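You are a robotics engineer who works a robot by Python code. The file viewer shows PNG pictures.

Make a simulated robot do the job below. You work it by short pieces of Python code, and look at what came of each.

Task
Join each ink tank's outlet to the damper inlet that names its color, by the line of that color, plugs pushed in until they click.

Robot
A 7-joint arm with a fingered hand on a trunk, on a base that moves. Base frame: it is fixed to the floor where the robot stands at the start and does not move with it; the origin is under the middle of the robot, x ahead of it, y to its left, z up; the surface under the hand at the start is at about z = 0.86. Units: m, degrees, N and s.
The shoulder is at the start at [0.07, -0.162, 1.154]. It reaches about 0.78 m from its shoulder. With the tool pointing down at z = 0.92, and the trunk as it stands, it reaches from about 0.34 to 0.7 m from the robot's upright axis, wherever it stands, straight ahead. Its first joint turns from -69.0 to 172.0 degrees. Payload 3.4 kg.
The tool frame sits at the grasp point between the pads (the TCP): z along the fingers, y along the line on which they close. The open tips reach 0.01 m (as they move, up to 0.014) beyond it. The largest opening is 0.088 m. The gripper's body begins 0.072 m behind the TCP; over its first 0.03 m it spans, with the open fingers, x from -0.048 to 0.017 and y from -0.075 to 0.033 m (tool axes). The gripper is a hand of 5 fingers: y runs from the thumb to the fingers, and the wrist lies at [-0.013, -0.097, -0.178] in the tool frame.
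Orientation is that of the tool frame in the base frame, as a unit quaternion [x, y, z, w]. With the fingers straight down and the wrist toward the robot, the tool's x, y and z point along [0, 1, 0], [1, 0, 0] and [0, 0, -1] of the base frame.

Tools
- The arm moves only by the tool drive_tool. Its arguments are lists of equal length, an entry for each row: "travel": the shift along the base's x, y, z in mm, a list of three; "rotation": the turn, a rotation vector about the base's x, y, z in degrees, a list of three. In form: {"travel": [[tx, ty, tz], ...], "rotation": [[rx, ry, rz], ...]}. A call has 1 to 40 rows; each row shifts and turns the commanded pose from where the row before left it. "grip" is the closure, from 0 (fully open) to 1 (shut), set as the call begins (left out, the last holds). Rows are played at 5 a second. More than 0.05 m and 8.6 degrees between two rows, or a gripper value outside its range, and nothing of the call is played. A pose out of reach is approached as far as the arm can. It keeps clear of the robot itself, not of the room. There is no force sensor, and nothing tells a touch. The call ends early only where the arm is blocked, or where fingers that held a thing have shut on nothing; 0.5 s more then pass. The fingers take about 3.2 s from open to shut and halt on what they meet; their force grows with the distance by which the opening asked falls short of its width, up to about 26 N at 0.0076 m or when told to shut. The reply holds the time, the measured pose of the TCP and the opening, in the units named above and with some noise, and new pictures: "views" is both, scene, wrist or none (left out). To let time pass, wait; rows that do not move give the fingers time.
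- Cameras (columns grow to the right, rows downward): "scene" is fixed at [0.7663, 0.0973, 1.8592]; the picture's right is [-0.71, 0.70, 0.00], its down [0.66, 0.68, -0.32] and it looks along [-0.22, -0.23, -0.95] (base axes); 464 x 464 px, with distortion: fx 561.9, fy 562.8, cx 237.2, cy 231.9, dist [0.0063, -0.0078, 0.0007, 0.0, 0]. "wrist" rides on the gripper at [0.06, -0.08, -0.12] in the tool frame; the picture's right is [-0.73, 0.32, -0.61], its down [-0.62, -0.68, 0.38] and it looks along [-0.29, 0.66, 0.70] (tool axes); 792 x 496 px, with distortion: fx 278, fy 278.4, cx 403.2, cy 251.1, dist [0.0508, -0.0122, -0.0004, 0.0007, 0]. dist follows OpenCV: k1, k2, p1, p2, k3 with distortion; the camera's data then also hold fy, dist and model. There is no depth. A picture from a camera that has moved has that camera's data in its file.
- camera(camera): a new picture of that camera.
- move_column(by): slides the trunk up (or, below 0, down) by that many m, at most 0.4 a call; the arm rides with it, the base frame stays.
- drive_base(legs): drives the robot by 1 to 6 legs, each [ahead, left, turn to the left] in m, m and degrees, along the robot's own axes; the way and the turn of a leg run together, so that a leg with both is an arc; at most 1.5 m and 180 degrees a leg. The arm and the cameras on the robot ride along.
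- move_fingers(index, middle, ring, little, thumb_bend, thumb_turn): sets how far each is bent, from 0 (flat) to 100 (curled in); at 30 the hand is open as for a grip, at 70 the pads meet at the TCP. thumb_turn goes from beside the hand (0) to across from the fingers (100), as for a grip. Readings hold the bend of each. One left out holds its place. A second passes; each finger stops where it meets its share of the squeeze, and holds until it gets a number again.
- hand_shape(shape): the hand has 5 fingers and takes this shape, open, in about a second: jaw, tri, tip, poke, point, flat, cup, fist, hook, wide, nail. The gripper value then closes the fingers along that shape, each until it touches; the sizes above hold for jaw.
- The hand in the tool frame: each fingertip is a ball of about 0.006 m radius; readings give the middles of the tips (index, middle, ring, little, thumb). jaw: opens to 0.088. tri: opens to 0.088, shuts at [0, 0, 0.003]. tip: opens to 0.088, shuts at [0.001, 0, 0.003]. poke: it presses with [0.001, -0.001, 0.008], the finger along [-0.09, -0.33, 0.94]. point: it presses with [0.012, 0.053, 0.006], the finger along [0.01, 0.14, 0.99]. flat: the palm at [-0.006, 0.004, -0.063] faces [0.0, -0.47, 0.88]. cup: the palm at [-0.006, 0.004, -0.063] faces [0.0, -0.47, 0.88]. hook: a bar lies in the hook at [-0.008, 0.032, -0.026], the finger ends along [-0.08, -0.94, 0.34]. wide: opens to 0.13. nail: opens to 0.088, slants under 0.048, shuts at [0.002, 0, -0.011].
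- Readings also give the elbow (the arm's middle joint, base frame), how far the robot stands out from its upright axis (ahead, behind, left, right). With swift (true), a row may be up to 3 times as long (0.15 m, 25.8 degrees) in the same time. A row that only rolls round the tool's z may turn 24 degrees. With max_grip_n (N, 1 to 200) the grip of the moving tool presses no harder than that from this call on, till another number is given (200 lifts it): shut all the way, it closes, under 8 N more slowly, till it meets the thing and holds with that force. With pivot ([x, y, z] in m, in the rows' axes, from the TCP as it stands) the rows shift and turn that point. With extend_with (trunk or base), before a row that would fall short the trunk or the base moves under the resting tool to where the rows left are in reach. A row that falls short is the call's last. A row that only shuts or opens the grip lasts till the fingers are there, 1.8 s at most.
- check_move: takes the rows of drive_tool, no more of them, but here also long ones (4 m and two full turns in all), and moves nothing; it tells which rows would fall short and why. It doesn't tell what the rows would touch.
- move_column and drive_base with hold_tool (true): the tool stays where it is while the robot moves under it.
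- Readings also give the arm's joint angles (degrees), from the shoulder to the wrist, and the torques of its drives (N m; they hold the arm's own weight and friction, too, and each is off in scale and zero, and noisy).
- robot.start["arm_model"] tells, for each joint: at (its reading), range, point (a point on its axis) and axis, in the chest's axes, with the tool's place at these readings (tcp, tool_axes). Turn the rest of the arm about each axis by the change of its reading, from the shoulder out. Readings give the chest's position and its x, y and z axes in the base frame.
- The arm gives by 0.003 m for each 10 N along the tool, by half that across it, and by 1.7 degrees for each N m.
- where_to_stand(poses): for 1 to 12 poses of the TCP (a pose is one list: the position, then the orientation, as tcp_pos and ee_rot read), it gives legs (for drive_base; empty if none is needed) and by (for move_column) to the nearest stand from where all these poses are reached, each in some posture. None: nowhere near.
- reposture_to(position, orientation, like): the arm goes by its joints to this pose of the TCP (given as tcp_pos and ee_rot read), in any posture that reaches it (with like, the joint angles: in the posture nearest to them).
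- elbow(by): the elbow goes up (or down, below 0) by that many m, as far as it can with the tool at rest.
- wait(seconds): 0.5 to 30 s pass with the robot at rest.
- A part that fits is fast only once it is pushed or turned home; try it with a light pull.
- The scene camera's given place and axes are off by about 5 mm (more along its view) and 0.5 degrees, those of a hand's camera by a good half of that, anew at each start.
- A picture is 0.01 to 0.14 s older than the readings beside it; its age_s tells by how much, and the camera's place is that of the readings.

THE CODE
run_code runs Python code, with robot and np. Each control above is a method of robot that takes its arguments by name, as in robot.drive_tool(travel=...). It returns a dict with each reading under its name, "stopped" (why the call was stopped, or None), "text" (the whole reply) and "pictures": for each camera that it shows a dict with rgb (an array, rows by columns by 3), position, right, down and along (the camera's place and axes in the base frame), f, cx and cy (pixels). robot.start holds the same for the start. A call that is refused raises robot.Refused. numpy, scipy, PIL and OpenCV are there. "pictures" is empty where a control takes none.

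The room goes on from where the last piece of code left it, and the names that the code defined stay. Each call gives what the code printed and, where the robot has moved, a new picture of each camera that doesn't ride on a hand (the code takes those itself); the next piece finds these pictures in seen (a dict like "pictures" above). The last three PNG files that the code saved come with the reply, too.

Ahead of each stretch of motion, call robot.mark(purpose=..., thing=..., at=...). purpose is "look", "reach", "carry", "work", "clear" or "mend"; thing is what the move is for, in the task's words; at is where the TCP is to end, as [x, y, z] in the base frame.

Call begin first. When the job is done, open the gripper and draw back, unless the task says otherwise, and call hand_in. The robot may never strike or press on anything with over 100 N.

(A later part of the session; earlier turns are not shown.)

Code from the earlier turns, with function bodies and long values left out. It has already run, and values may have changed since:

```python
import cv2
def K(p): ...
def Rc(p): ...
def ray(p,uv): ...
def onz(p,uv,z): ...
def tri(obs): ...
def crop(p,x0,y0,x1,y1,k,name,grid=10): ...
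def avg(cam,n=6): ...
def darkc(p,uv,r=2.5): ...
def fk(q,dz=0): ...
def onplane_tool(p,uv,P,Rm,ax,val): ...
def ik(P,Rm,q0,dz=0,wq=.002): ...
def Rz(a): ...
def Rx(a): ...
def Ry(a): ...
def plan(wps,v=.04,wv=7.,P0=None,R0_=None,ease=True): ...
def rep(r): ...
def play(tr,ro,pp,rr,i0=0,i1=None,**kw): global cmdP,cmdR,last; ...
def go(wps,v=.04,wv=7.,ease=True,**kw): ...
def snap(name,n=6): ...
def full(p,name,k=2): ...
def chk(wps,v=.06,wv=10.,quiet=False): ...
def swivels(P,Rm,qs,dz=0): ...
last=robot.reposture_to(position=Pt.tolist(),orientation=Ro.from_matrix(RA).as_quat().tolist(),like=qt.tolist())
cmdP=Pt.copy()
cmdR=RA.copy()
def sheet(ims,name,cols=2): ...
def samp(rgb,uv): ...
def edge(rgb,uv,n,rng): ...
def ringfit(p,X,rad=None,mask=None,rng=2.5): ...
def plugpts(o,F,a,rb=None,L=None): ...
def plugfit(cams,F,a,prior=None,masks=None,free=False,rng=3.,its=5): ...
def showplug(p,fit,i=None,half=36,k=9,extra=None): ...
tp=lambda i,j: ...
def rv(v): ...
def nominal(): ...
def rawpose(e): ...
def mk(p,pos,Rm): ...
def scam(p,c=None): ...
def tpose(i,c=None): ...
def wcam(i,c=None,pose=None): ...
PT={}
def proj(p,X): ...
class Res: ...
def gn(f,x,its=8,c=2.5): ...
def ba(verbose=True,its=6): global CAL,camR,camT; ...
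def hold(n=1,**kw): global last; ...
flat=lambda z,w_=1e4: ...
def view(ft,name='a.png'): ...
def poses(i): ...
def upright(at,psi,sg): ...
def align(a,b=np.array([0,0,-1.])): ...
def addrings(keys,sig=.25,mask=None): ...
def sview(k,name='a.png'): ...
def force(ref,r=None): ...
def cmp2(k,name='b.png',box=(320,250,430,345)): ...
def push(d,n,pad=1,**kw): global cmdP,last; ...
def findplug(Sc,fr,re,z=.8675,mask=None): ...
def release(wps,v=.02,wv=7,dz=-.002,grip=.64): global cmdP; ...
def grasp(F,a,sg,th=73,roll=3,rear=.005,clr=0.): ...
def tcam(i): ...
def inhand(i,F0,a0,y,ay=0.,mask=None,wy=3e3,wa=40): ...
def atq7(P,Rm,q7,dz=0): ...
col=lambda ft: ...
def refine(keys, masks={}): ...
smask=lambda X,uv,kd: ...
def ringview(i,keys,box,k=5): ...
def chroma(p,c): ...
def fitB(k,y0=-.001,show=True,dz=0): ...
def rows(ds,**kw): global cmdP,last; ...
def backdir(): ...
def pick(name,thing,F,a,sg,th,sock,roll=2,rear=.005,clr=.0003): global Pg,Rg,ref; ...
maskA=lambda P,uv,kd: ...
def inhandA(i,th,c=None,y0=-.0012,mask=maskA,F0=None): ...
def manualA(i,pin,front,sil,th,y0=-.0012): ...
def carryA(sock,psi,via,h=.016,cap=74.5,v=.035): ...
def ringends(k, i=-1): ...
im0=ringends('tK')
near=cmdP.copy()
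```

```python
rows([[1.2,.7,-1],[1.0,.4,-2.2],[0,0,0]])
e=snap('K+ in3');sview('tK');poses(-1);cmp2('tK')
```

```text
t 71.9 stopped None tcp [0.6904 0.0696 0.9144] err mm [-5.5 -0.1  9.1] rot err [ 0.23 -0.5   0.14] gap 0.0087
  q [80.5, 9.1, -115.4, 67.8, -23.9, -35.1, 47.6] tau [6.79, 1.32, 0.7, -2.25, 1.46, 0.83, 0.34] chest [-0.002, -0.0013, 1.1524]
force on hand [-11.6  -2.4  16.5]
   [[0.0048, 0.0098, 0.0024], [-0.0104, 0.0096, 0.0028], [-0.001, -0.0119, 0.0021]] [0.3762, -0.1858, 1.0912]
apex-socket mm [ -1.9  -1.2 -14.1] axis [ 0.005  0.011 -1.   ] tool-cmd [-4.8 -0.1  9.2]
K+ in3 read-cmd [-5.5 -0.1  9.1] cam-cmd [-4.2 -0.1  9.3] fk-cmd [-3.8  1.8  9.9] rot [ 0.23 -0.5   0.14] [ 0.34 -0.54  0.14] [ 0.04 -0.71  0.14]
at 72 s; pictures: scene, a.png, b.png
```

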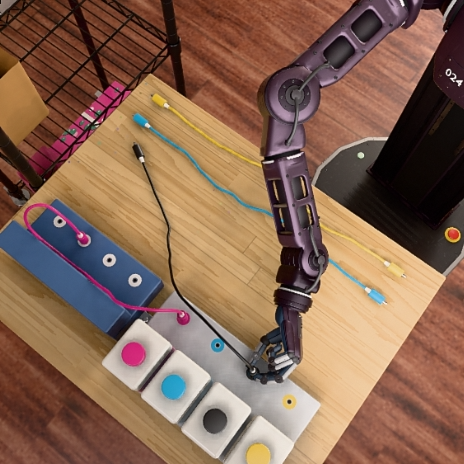

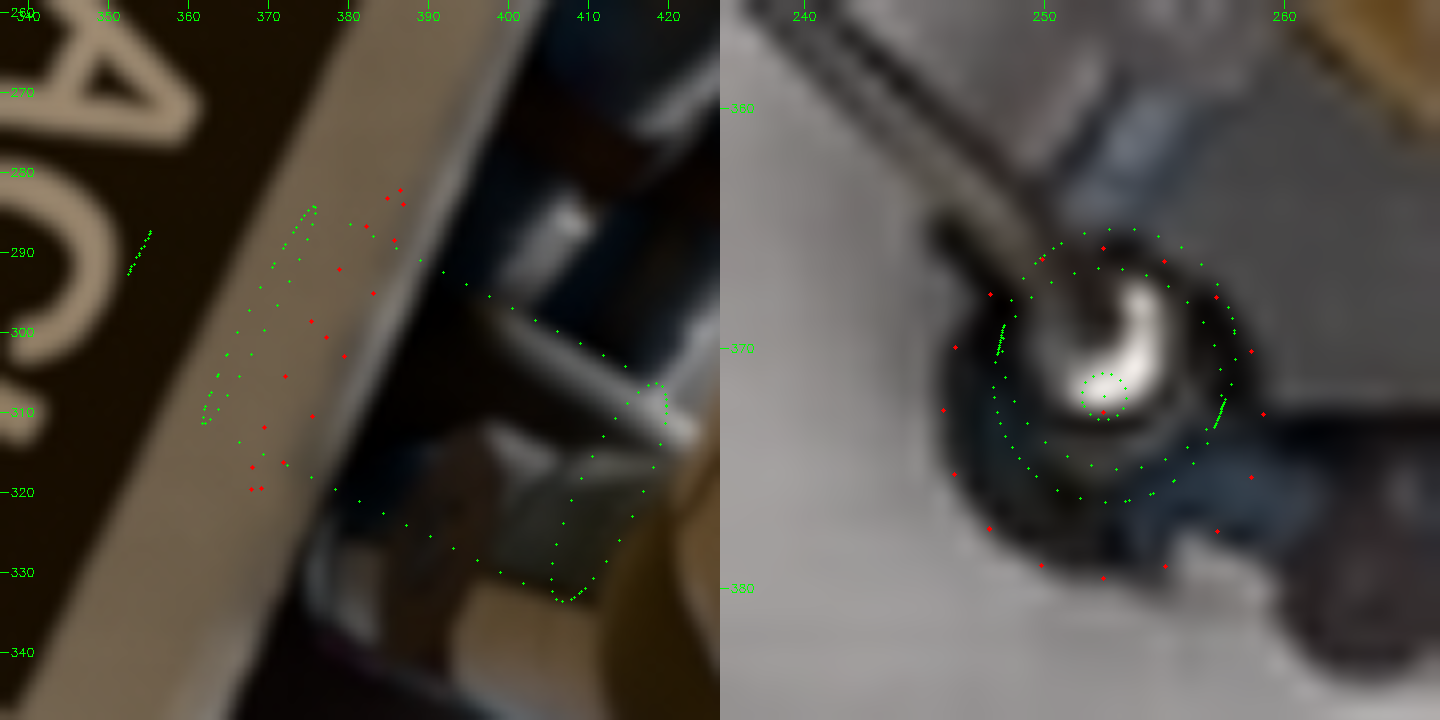

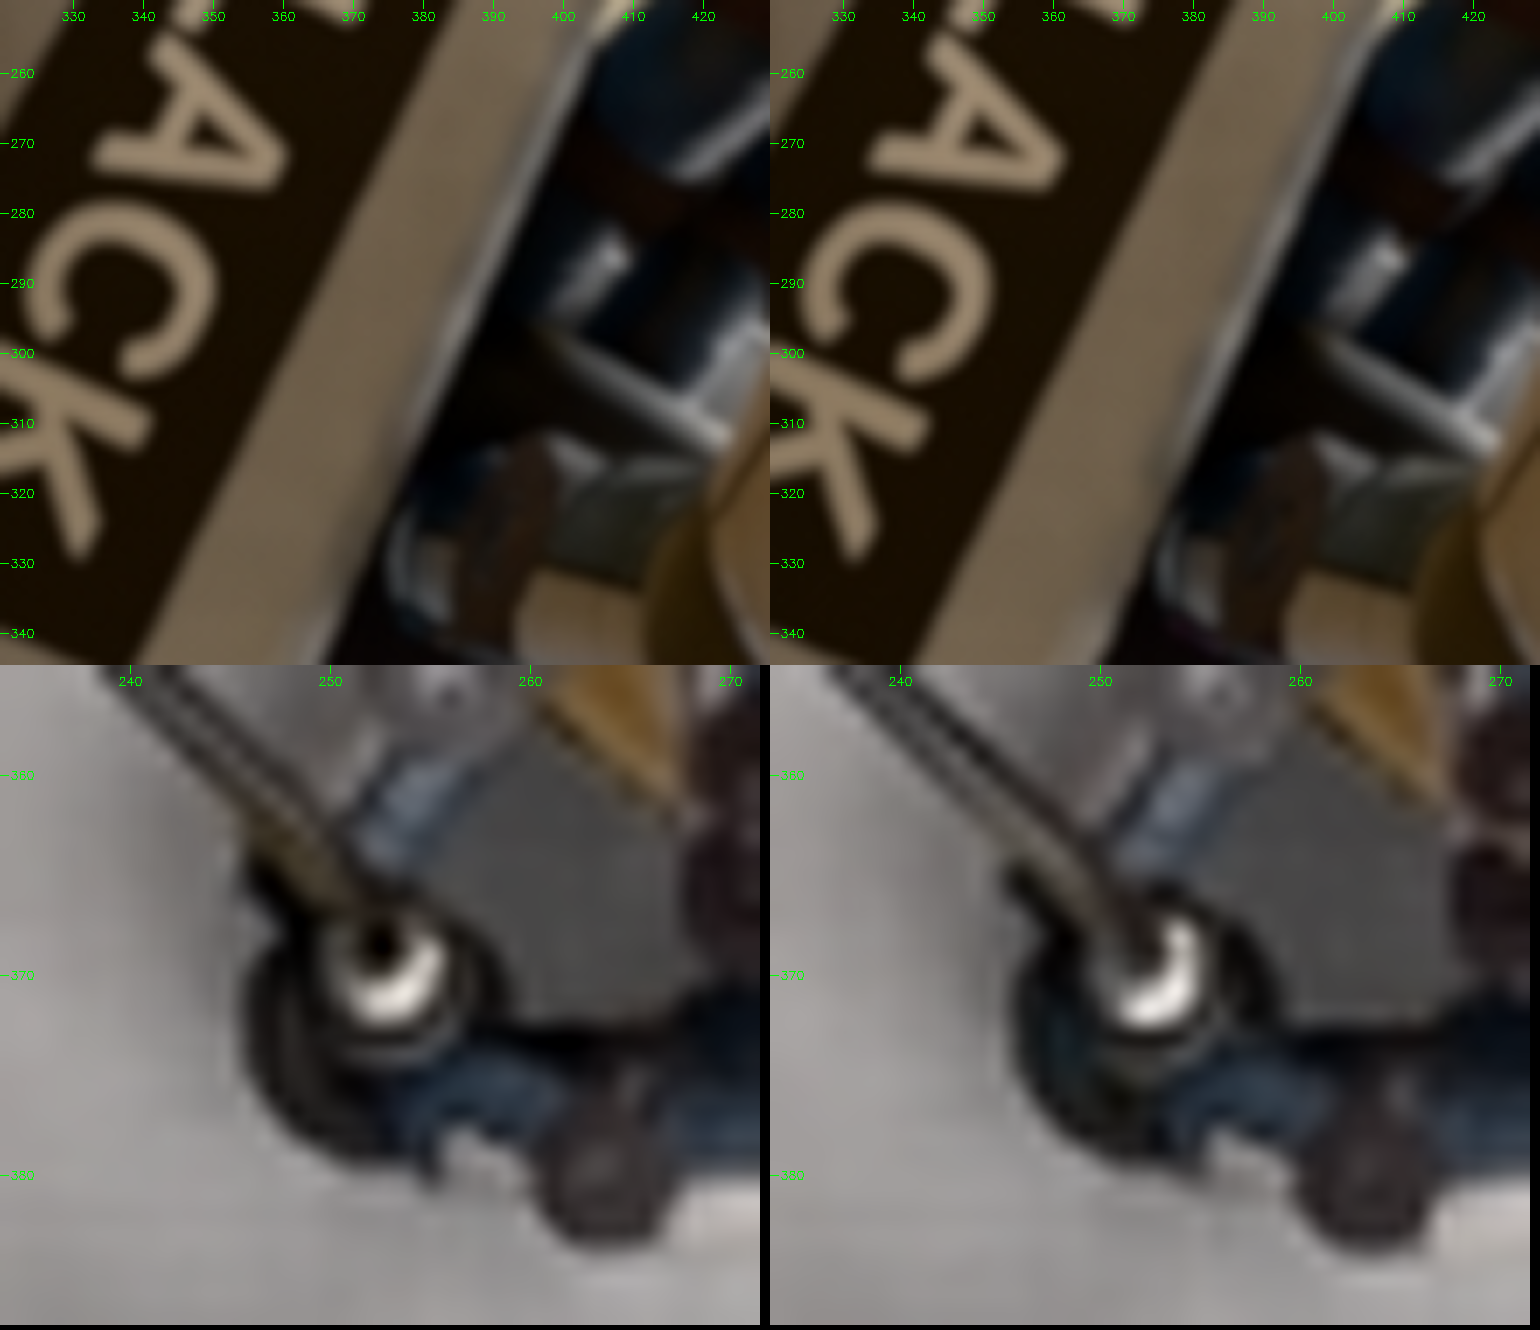

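```python
d=(np.array([near[0]-.0012,near[1]-.0003,.9235])-cmdP)*1000;print(d)
rows([d/4]*4+[[0,0,0]])
e=snap('K+ pull');sview('tK');poses(-1);cmp2('tK');sheet([ringends('tK')],'c.png',1)
```

```text
[-3.2     1.1    18.1527]
t 73.2 stopped None tcp [0.6914 0.0693 0.9226] err mm [-1.3 -1.5 -0.9] rot err [0.05 0.34 0.11] gap 0.0087
  q [82.6, 9.9, -115.8, 70.7, -20.1, -35.7, 45.3] tau [18.5, -1.91, 4.84, -1.64, -1.2, -0.8, 0.01] chest [0.002, -0.0014, 1.1516]
force on hand [-2.  -2.  -3.8]
   [[0.0058, 0.0086, 0.0032], [-0.0098, 0.0094, 0.0016], [0.0038, -0.0123, 0.0017]] [0.3745, -0.1918, 1.0985]
apex-socket mm [-1.8 -2.  -6.1] axis [-0.01   0.007 -1.   ] tool-cmd [-1.2 -1.9 -0.9]
K+ pull read-cmd [-1.3 -1.5 -0.9] cam-cmd [-1.1 -2.2 -1. ] fk-cmd [-0.9  0.4 -1.5] rot [0.05 0.34 0.11] [0.06 0.3  0.06] [-0.16  0.26  0.1 ]
left dir [-0.3398  0.9405  0.    ]
at 74 s; pictures: scene, a.png, b.png, c.png
```

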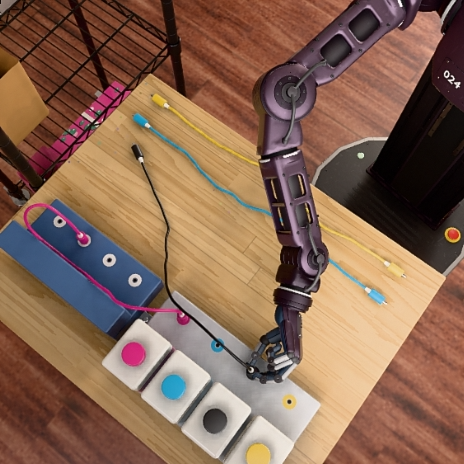

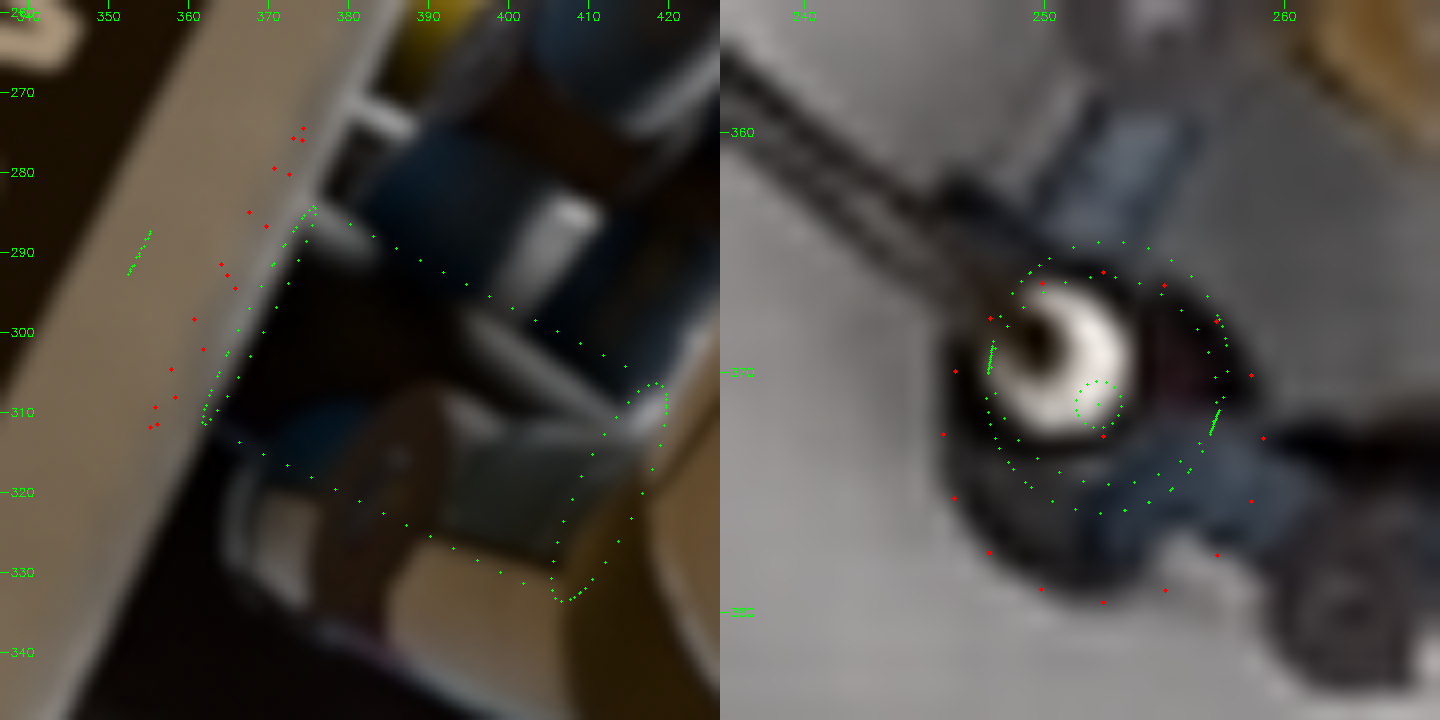

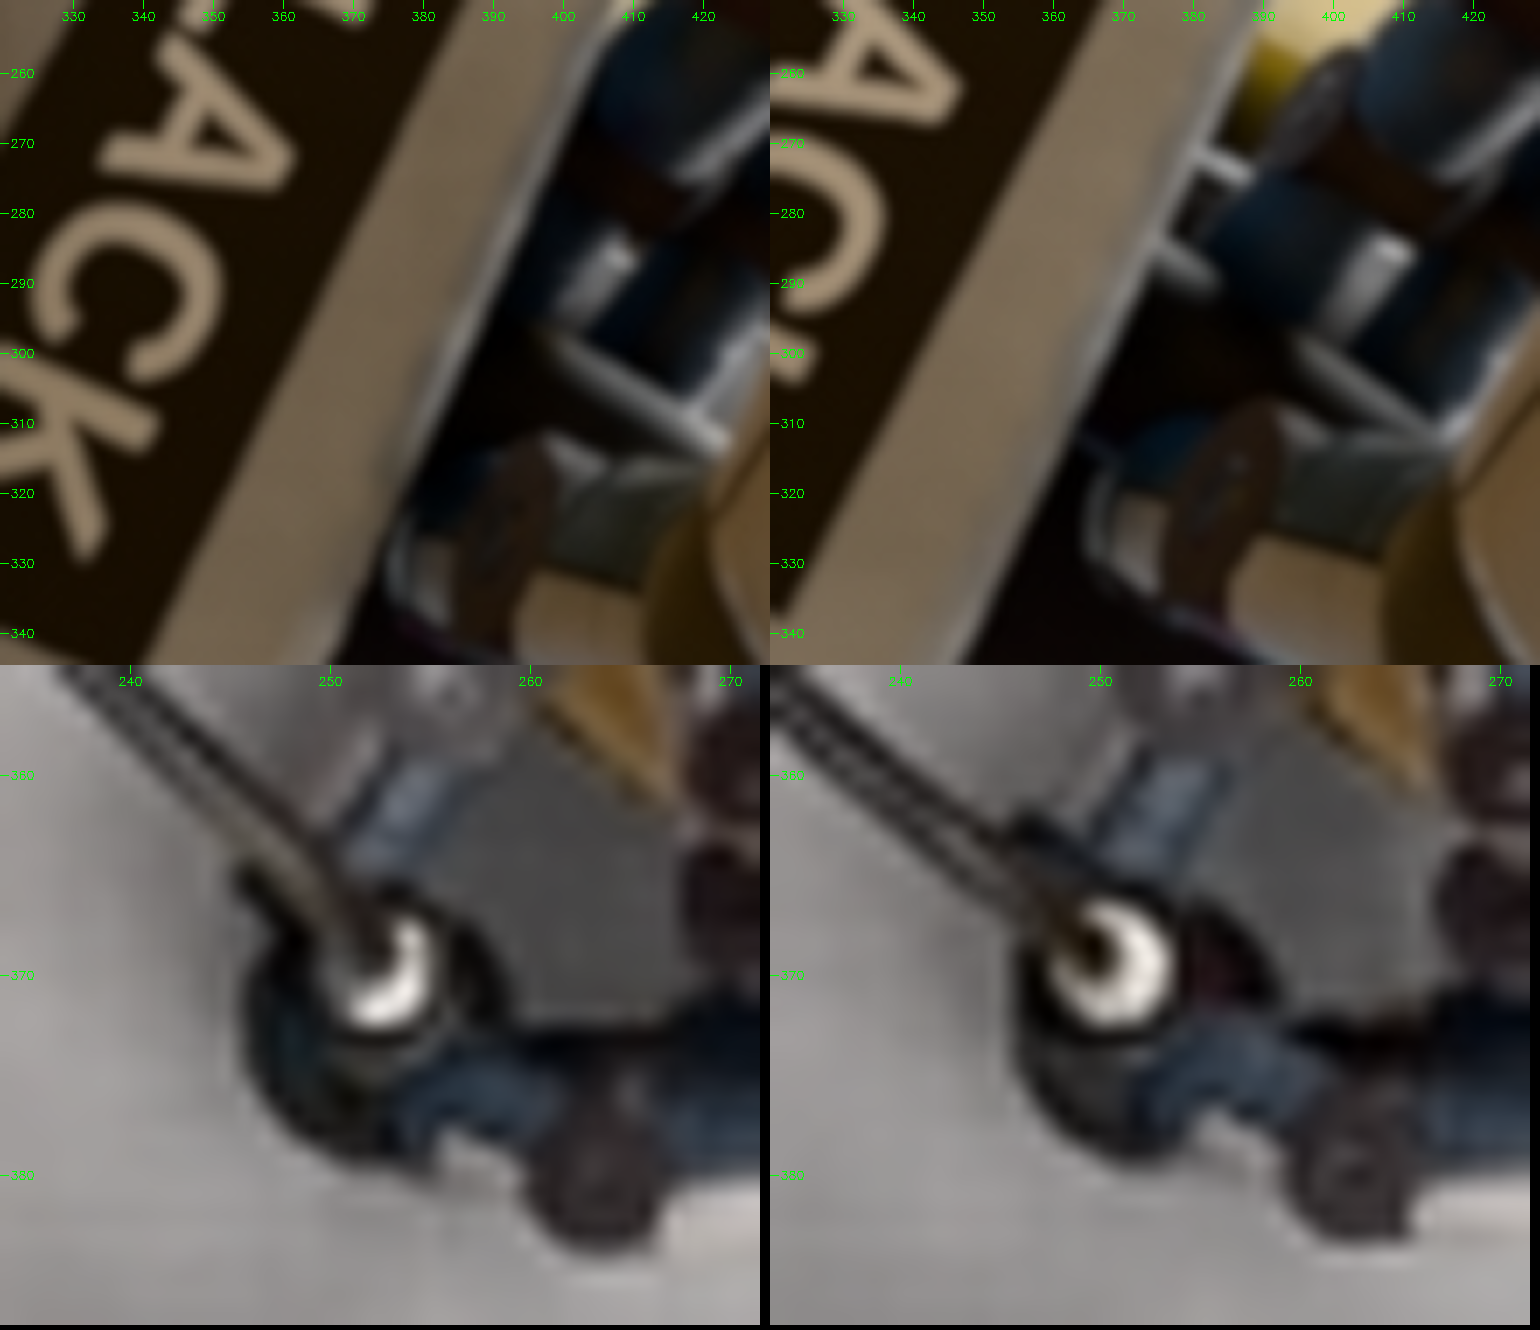

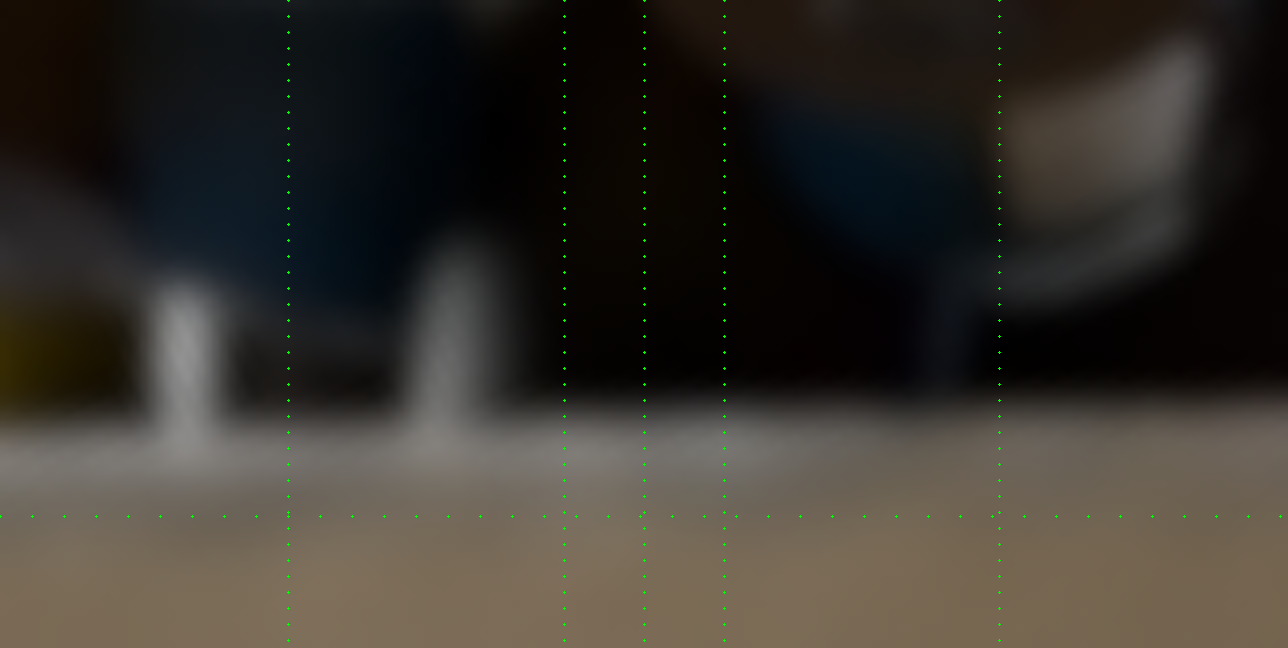

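```python
back=backdir();P1=cmdP+back*.045+[0,0,.028]
robot.mark(purpose='clear',thing='black line, tank-end plug',at=P1.tolist())
release([(cmdP+back*.02+[0,0,.007],cmdR),(P1,cmdR)],dz=-.0015)
e=snap('K+ left')
def side(k,i=-1,gain=1.,k_=6):
    Wc=wcam(i);d=PT[k]-Wc['position'];l=np.cross([0,0,1.],d);l/=np.linalg.norm(l);t=np.linspace(-.018,.018,109);hs=np.linspace(.04,-.006,139)
    G=np.array([proj(Wc,PT[k]+np.outer(-t,l)+[0,0,h]) for h in hs]);im=255*(np.clip(samp(Wc['rgb'],G),0,255)/255)**(1/gain);im=cv2.resize(im.astype(np.uint8),None,fx=k_,fy=k_,interpolation=cv2.INTER_CUBIC)
    for mm in(-8,8):[cv2.circle(im,(int((mm*3+54.5)*k_),y),1,(0,255,0),-1) for y in range(0,im.shape[0],18)]
    for mm in(0,27):[cv2.circle(im,(x,int((120.5-mm*3)*k_)),1,(0,255,0),-1) for x in range(0,im.shape[1],18)]
    return im
sheet([side('tK',gain=1.8),side('tM',18)],'a.png');crop(e['S'],232,352,272,392,18,'b.png')
```

```text
t 76.2 stopped None tcp [0.6484 0.0766 0.9525] err mm [ 0.2 -1.4  1. ] rot err [0.12 0.08 0.18] gap 0.033
  q [88.0, 12.9, -117.4, 87.2, -13.2, -46.8, 40.6] tau [14.72, -0.31, 3.82, -1.13, -0.62, -0.28, 0.06] chest [0.0011, -0.0015, 1.1537]
at 76 s; pictures: scene, a.png, b.png
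```

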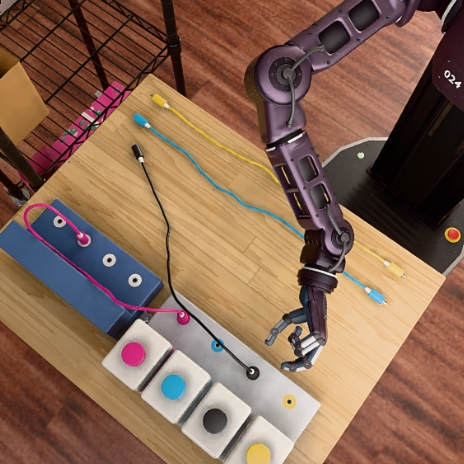

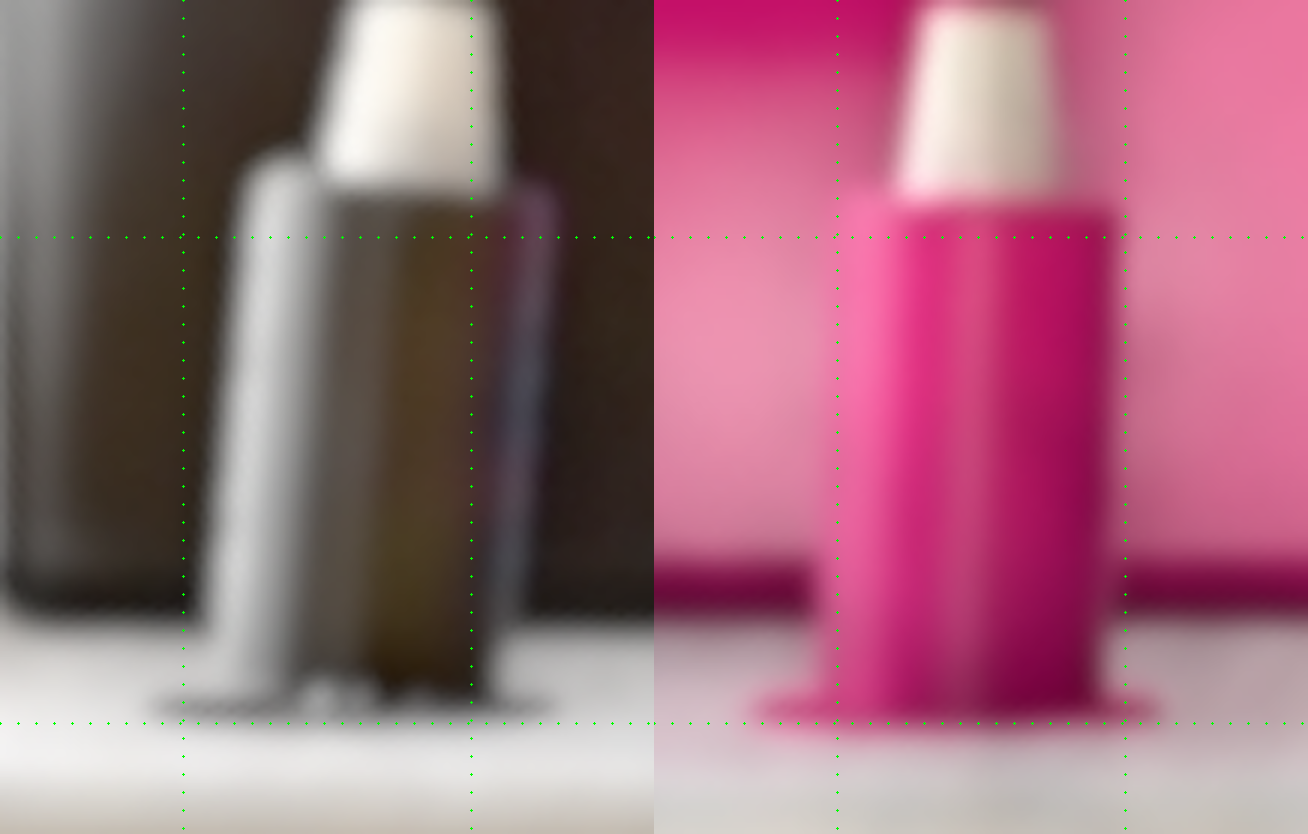

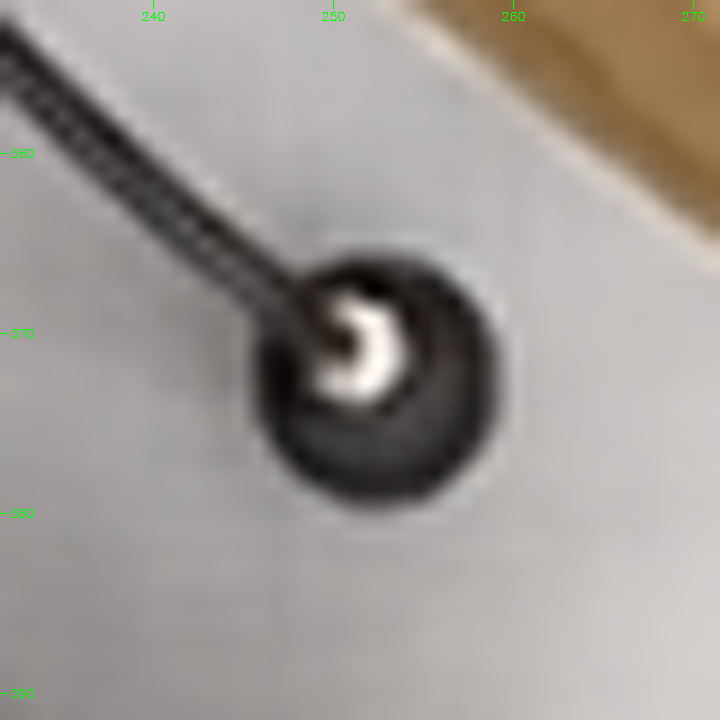

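```python
at=cmdR.T@np.array([0,0,-1.]);Ft=np.array([0,-.0012,.0024])+at*.0172
Pg=PT['tK']+[-.0006,.0005,.0012]-cmdR@Ft;print(Pg,at)
robot.mark(purpose='mend',thing='black line plug in the black tank outlet',at=Pg.tolist())
go([(Pg+back*.02+[0,0,.006],cmdR),(Pg,cmdR)],v=.015,grip=.68)
e=snap('K+ re');sview('tK');poses(-1);sheet([side('tK',gain=1.8)],'b.png',1)
```

```text
[0.6932 0.0715 0.9241] [ 0.9624 -0.0506  0.2669]
t 77.7 stopped None tcp [0.6917 0.0706 0.9249] err mm [-1.5 -0.9  0.8] rot err [ 0.1  -0.08  0.17] gap 0.0293
  q [83.1, 9.5, -116.9, 70.7, -20.5, -36.3, 46.8] tau [15.6, -0.91, 3.58, -0.95, -0.41, -0.48, 0.01] chest [0.0014, -0.0014, 1.1539]
apex-socket mm [-1.8 -0.5 -6.9] axis [ 0.     0.003 -1.   ] tool-cmd [-1.2 -1.1  0.9]
K+ re read-cmd [-1.5 -0.9  0.8] cam-cmd [-0.9 -1.3  1. ] fk-cmd [-2.3  0.8  0.8] rot [ 0.1  -0.08  0.17] [0.2  0.02 0.15] [-0.   -0.01  0.06]
at 78 s; pictures: scene, a.png, b.png
```

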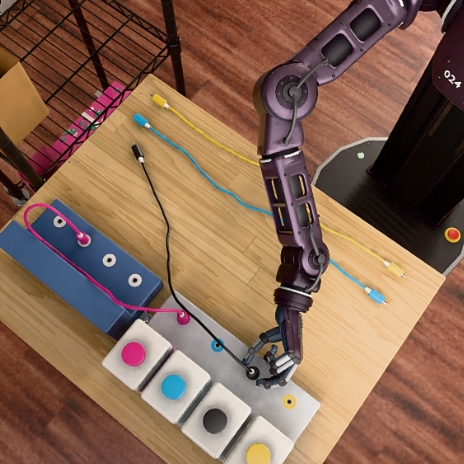

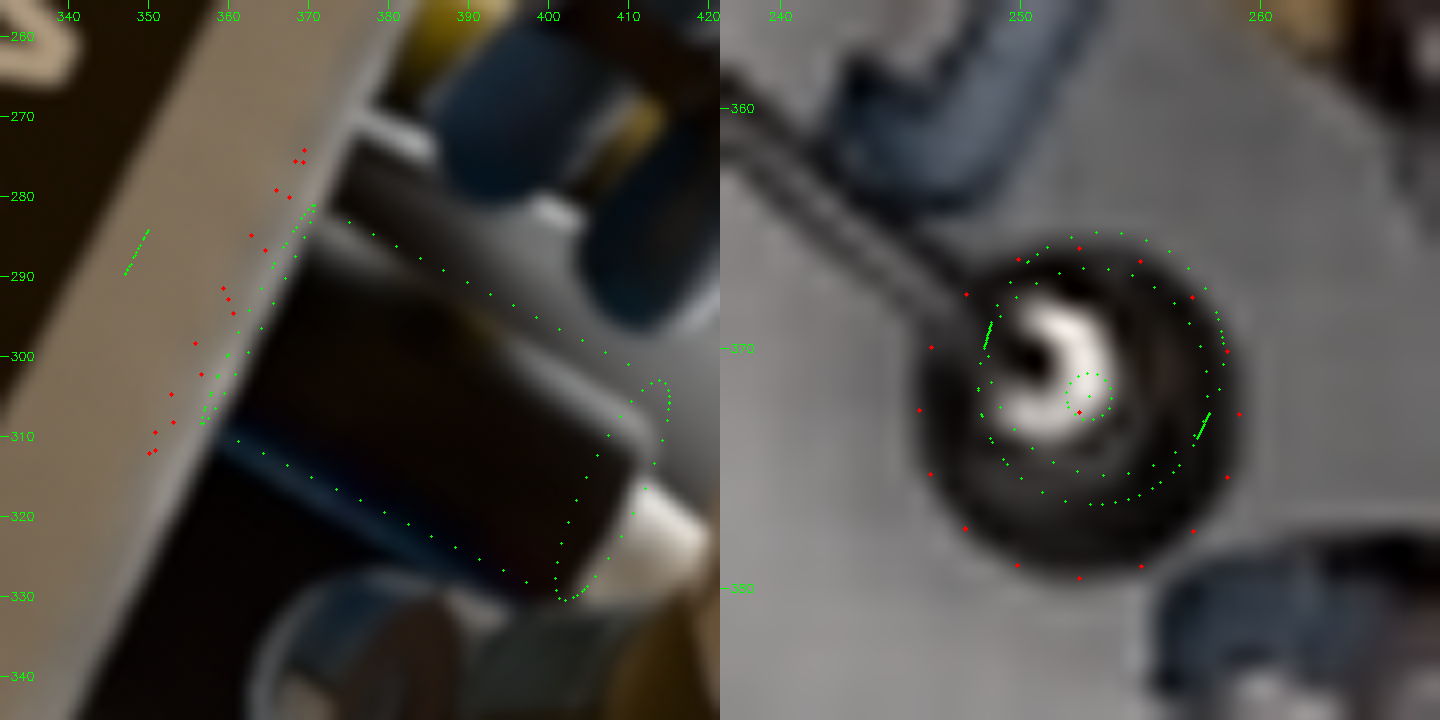

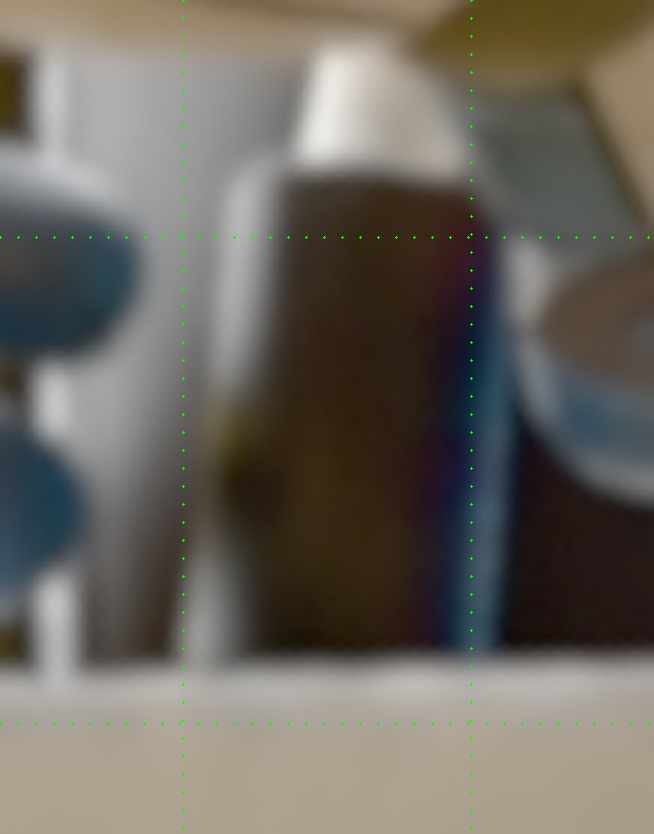

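```python
ref=last
rows([[.9,.4,-.4],[.9,.4,-.4]]+[[0,0,0]]*4,grip=1.,max_grip_n=22)
near=cmdP.copy()
e=snap('K+ re2');sview('tK');poses(-1);sheet([side('tK',-2,gain=1.8),side('tK',gain=1.8)],'b.png')
```

```text
t 79.4 stopped None tcp [0.6937 0.0701 0.9237] err mm [-1.3 -2.2  0.4] rot err [0.03 0.09 0.11] gap 0.0086
  q [82.9, 9.2, -116.7, 69.8, -20.7, -35.7, 46.9] tau [16.62, -0.77, 3.98, -1.71, -0.48, -0.78, -0.04] chest [0.001, -0.0015, 1.1539]
force on hand [-2.6 -0.3 -0.6]
   [[0.0069, 0.0079, 0.0027], [-0.008, 0.0078, 0.0023], [0.0008, -0.0138, 0.002]] [0.3748, -0.1881, 1.1031]
apex-socket mm [ 0.2  0.2 -8.1] axis [-0.001  0.002 -1.   ] tool-cmd [-1.  -1.2  0.5]
K+ re2 read-cmd [-1.3 -2.2  0.4] cam-cmd [-0.7 -0.3  0.6] fk-cmd [-2.3  0.5  1.6] rot [0.03 0.09 0.11] [0.16 0.08 0.05] [-0.01 -0.03  0.1 ]
at 79 s; pictures: scene, a.png, b.png
```

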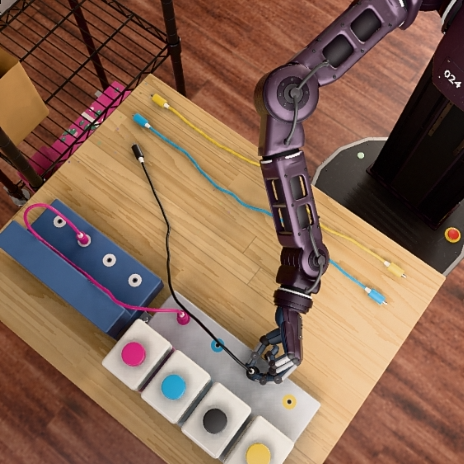

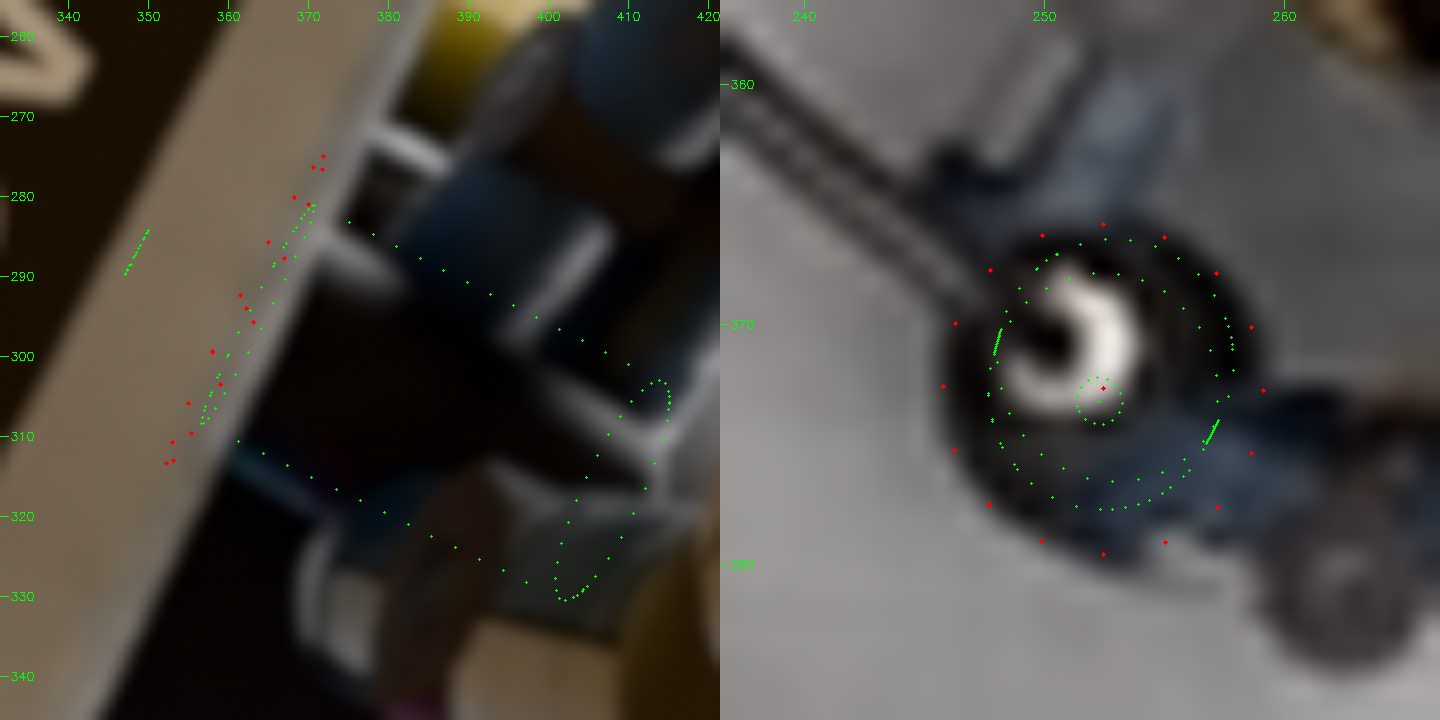

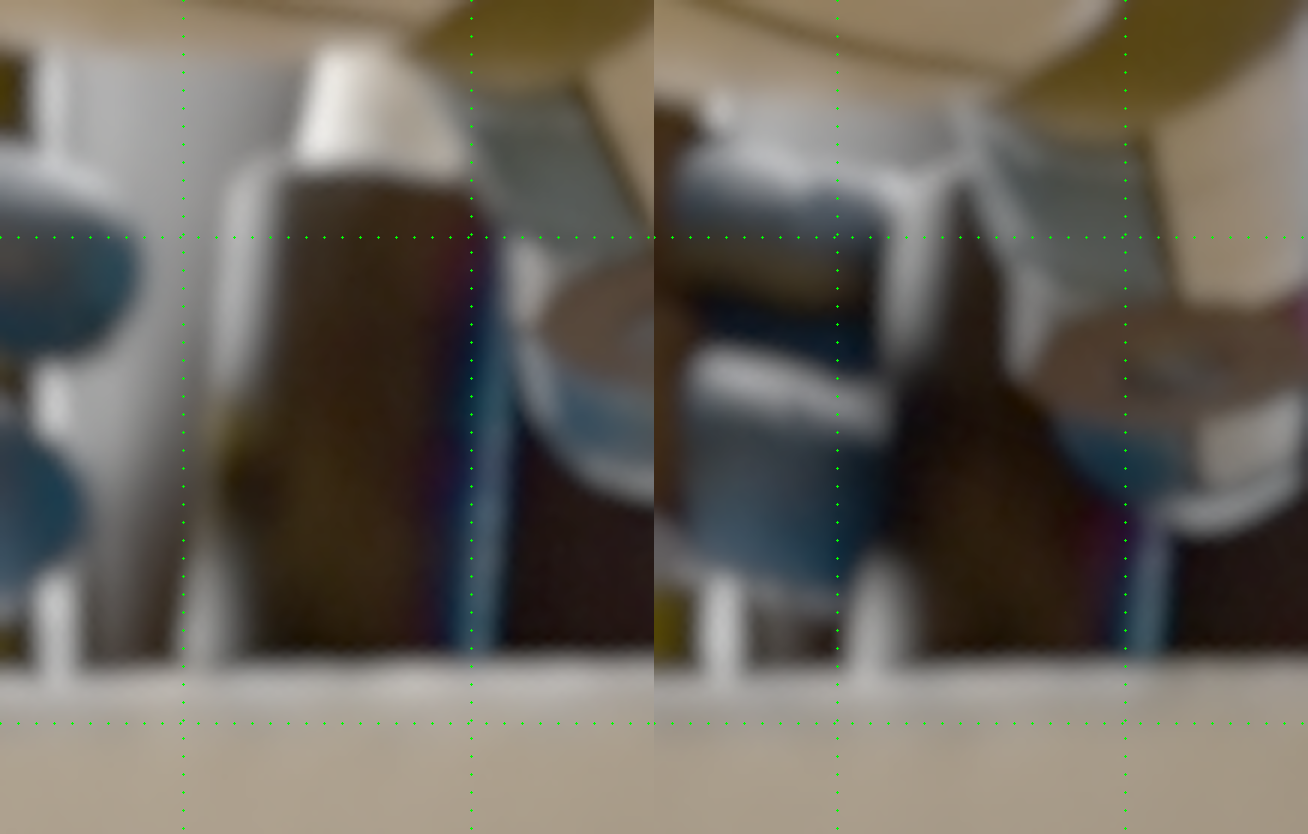

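```python
robot.mark(purpose='work',thing='black line plug into the black tank outlet',at=(cmdP+[0,0,-.003]).tolist())
rows([[0,.8,-2],[0,.6,-2.5],[.2,0,-2.5],[.3,0,-2.5],[.3,0,-2.5],[.3,0,-2.5],[0,0,0]])
e=snap('K+ re3');sview('tK');poses(-1);sheet([side('tK',-2,gain=1.8),side('tK',gain=1.8)],'b.png')
```

```text
t 81.0 stopped None tcp [0.6937 0.0758 0.9198] err mm [-2.4  2.1 11. ] rot err [ 0.28 -0.67  0.04] gap 0.0055
  q [80.9, 8.1, -115.8, 67.2, -23.1, -35.3, 47.7] tau [6.57, 1.14, 0.56, -1.72, 1.48, 0.76, 0.33] chest [-0.0025, -0.0002, 1.1547]
force on hand [-9.7 -1.6 16. ]
   [[0.0065, 0.0049, 0.0033], [-0.0073, 0.0084, 0.0035], [-0.0053, -0.0133, 0.0027]] [0.3721, -0.1781, 1.0914]
apex-socket mm [ -0.3   4.7 -12.5] axis [ 0.013  0.005 -1.   ] tool-cmd [-3.   1.9 10.6]
K+ re3 read-cmd [-2.4  2.1 11. ] cam-cmd [-3.5  1.6 10.2] fk-cmd [-4.4  4.8 10.6] rot [ 0.28 -0.67  0.04] [ 0.3  -0.79  0.12] [ 0.13 -0.72  0.12]
at 81 s; pictures: scene, a.png, b.png
```

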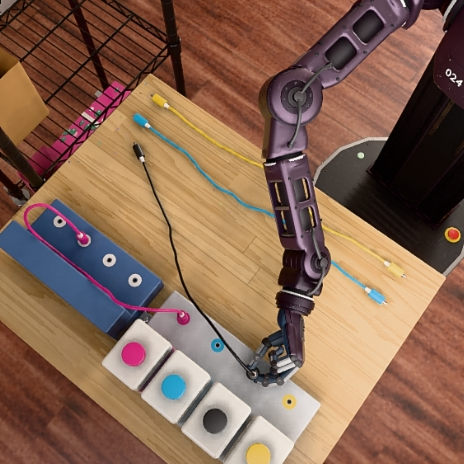

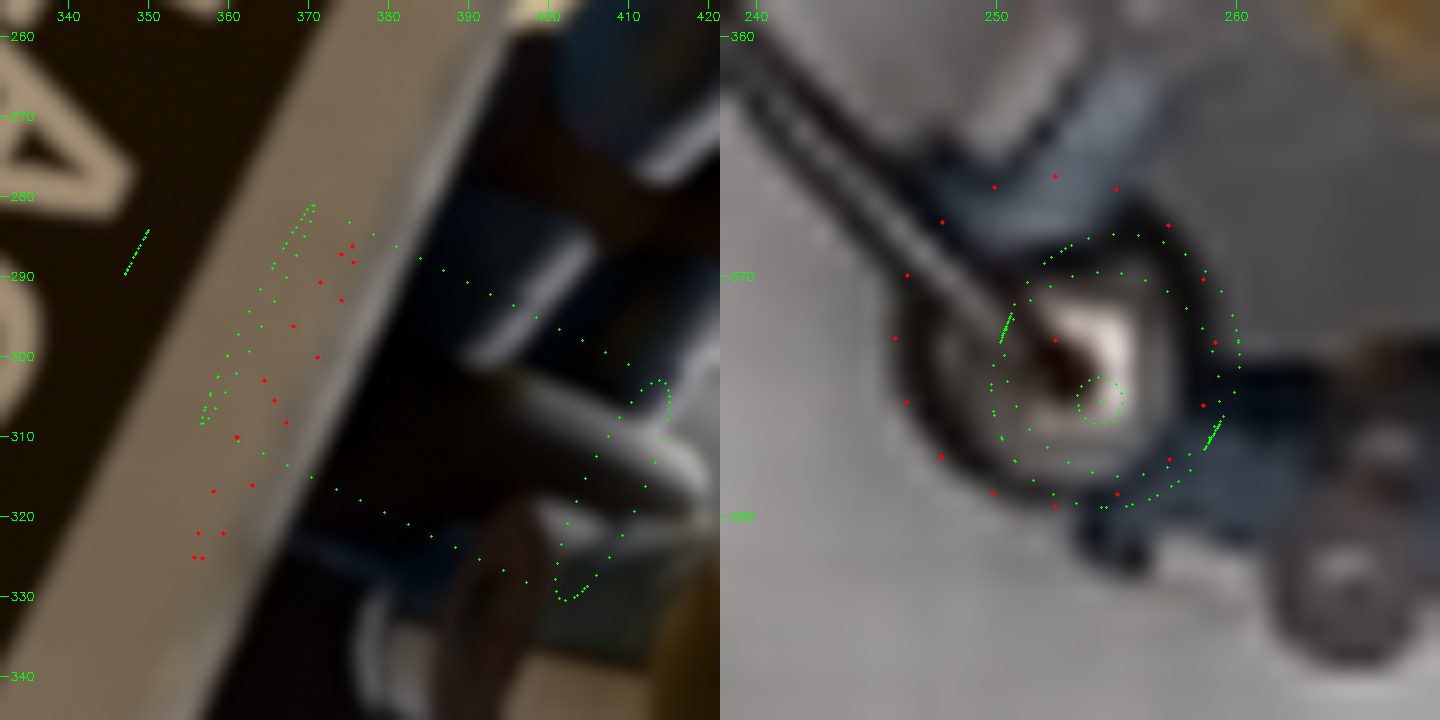

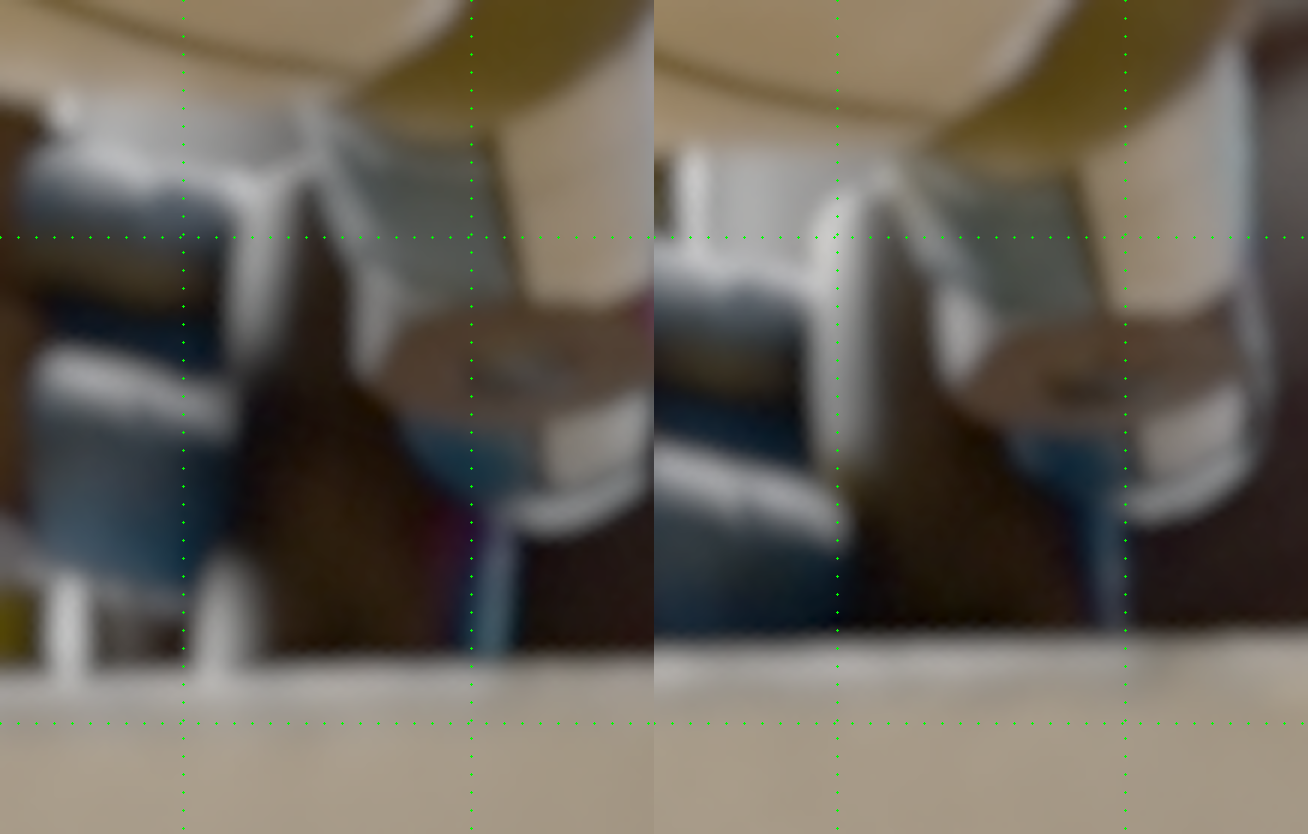

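```python
d=(near+[-.0005,.0015,.0025]-cmdP)*1000;print(d)
rows([d/4]*4+[[0,0,0]])
e=snap('K+ re4');sview('tK');poses(-1);sheet([side('tK',-2,gain=1.8),side('tK',gain=1.8)],'b.png')
```

```text
[-1.6  0.1 17. ]
t 82.2 stopped None tcp [0.692  0.073  0.9227] err mm [-2.5 -0.8 -3.1] rot err [0.05 0.34 0.11] gap 0.0069
  q [82.7, 9.2, -116.2, 70.0, -20.0, -35.6, 45.8] tau [21.12, -1.6, 5.12, -2.19, -1.53, -1.42, -0.13] chest [0.0016, -0.0016, 1.1536]
force on hand [-2.1 -0.7 -7. ]
   [[0.0067, 0.0066, 0.0027], [-0.008, 0.0063, 0.0032], [0.0009, -0.0153, 0.0021]] [0.3759, -0.1833, 1.1011]
apex-socket mm [-1.2  1.6 -9.1] axis [-0.007  0.    -1.   ] tool-cmd [-1.7 -1.2 -3. ]
K+ re4 read-cmd [-2.5 -0.8 -3.1] cam-cmd [-0.9 -1.6 -2.8] fk-cmd [-2.6  0.5 -2.4] rot [0.05 0.34 0.11] [-0.02  0.44  0.11] [-0.15  0.3   0.17]
at 82 s; pictures: scene, a.png, b.png
```

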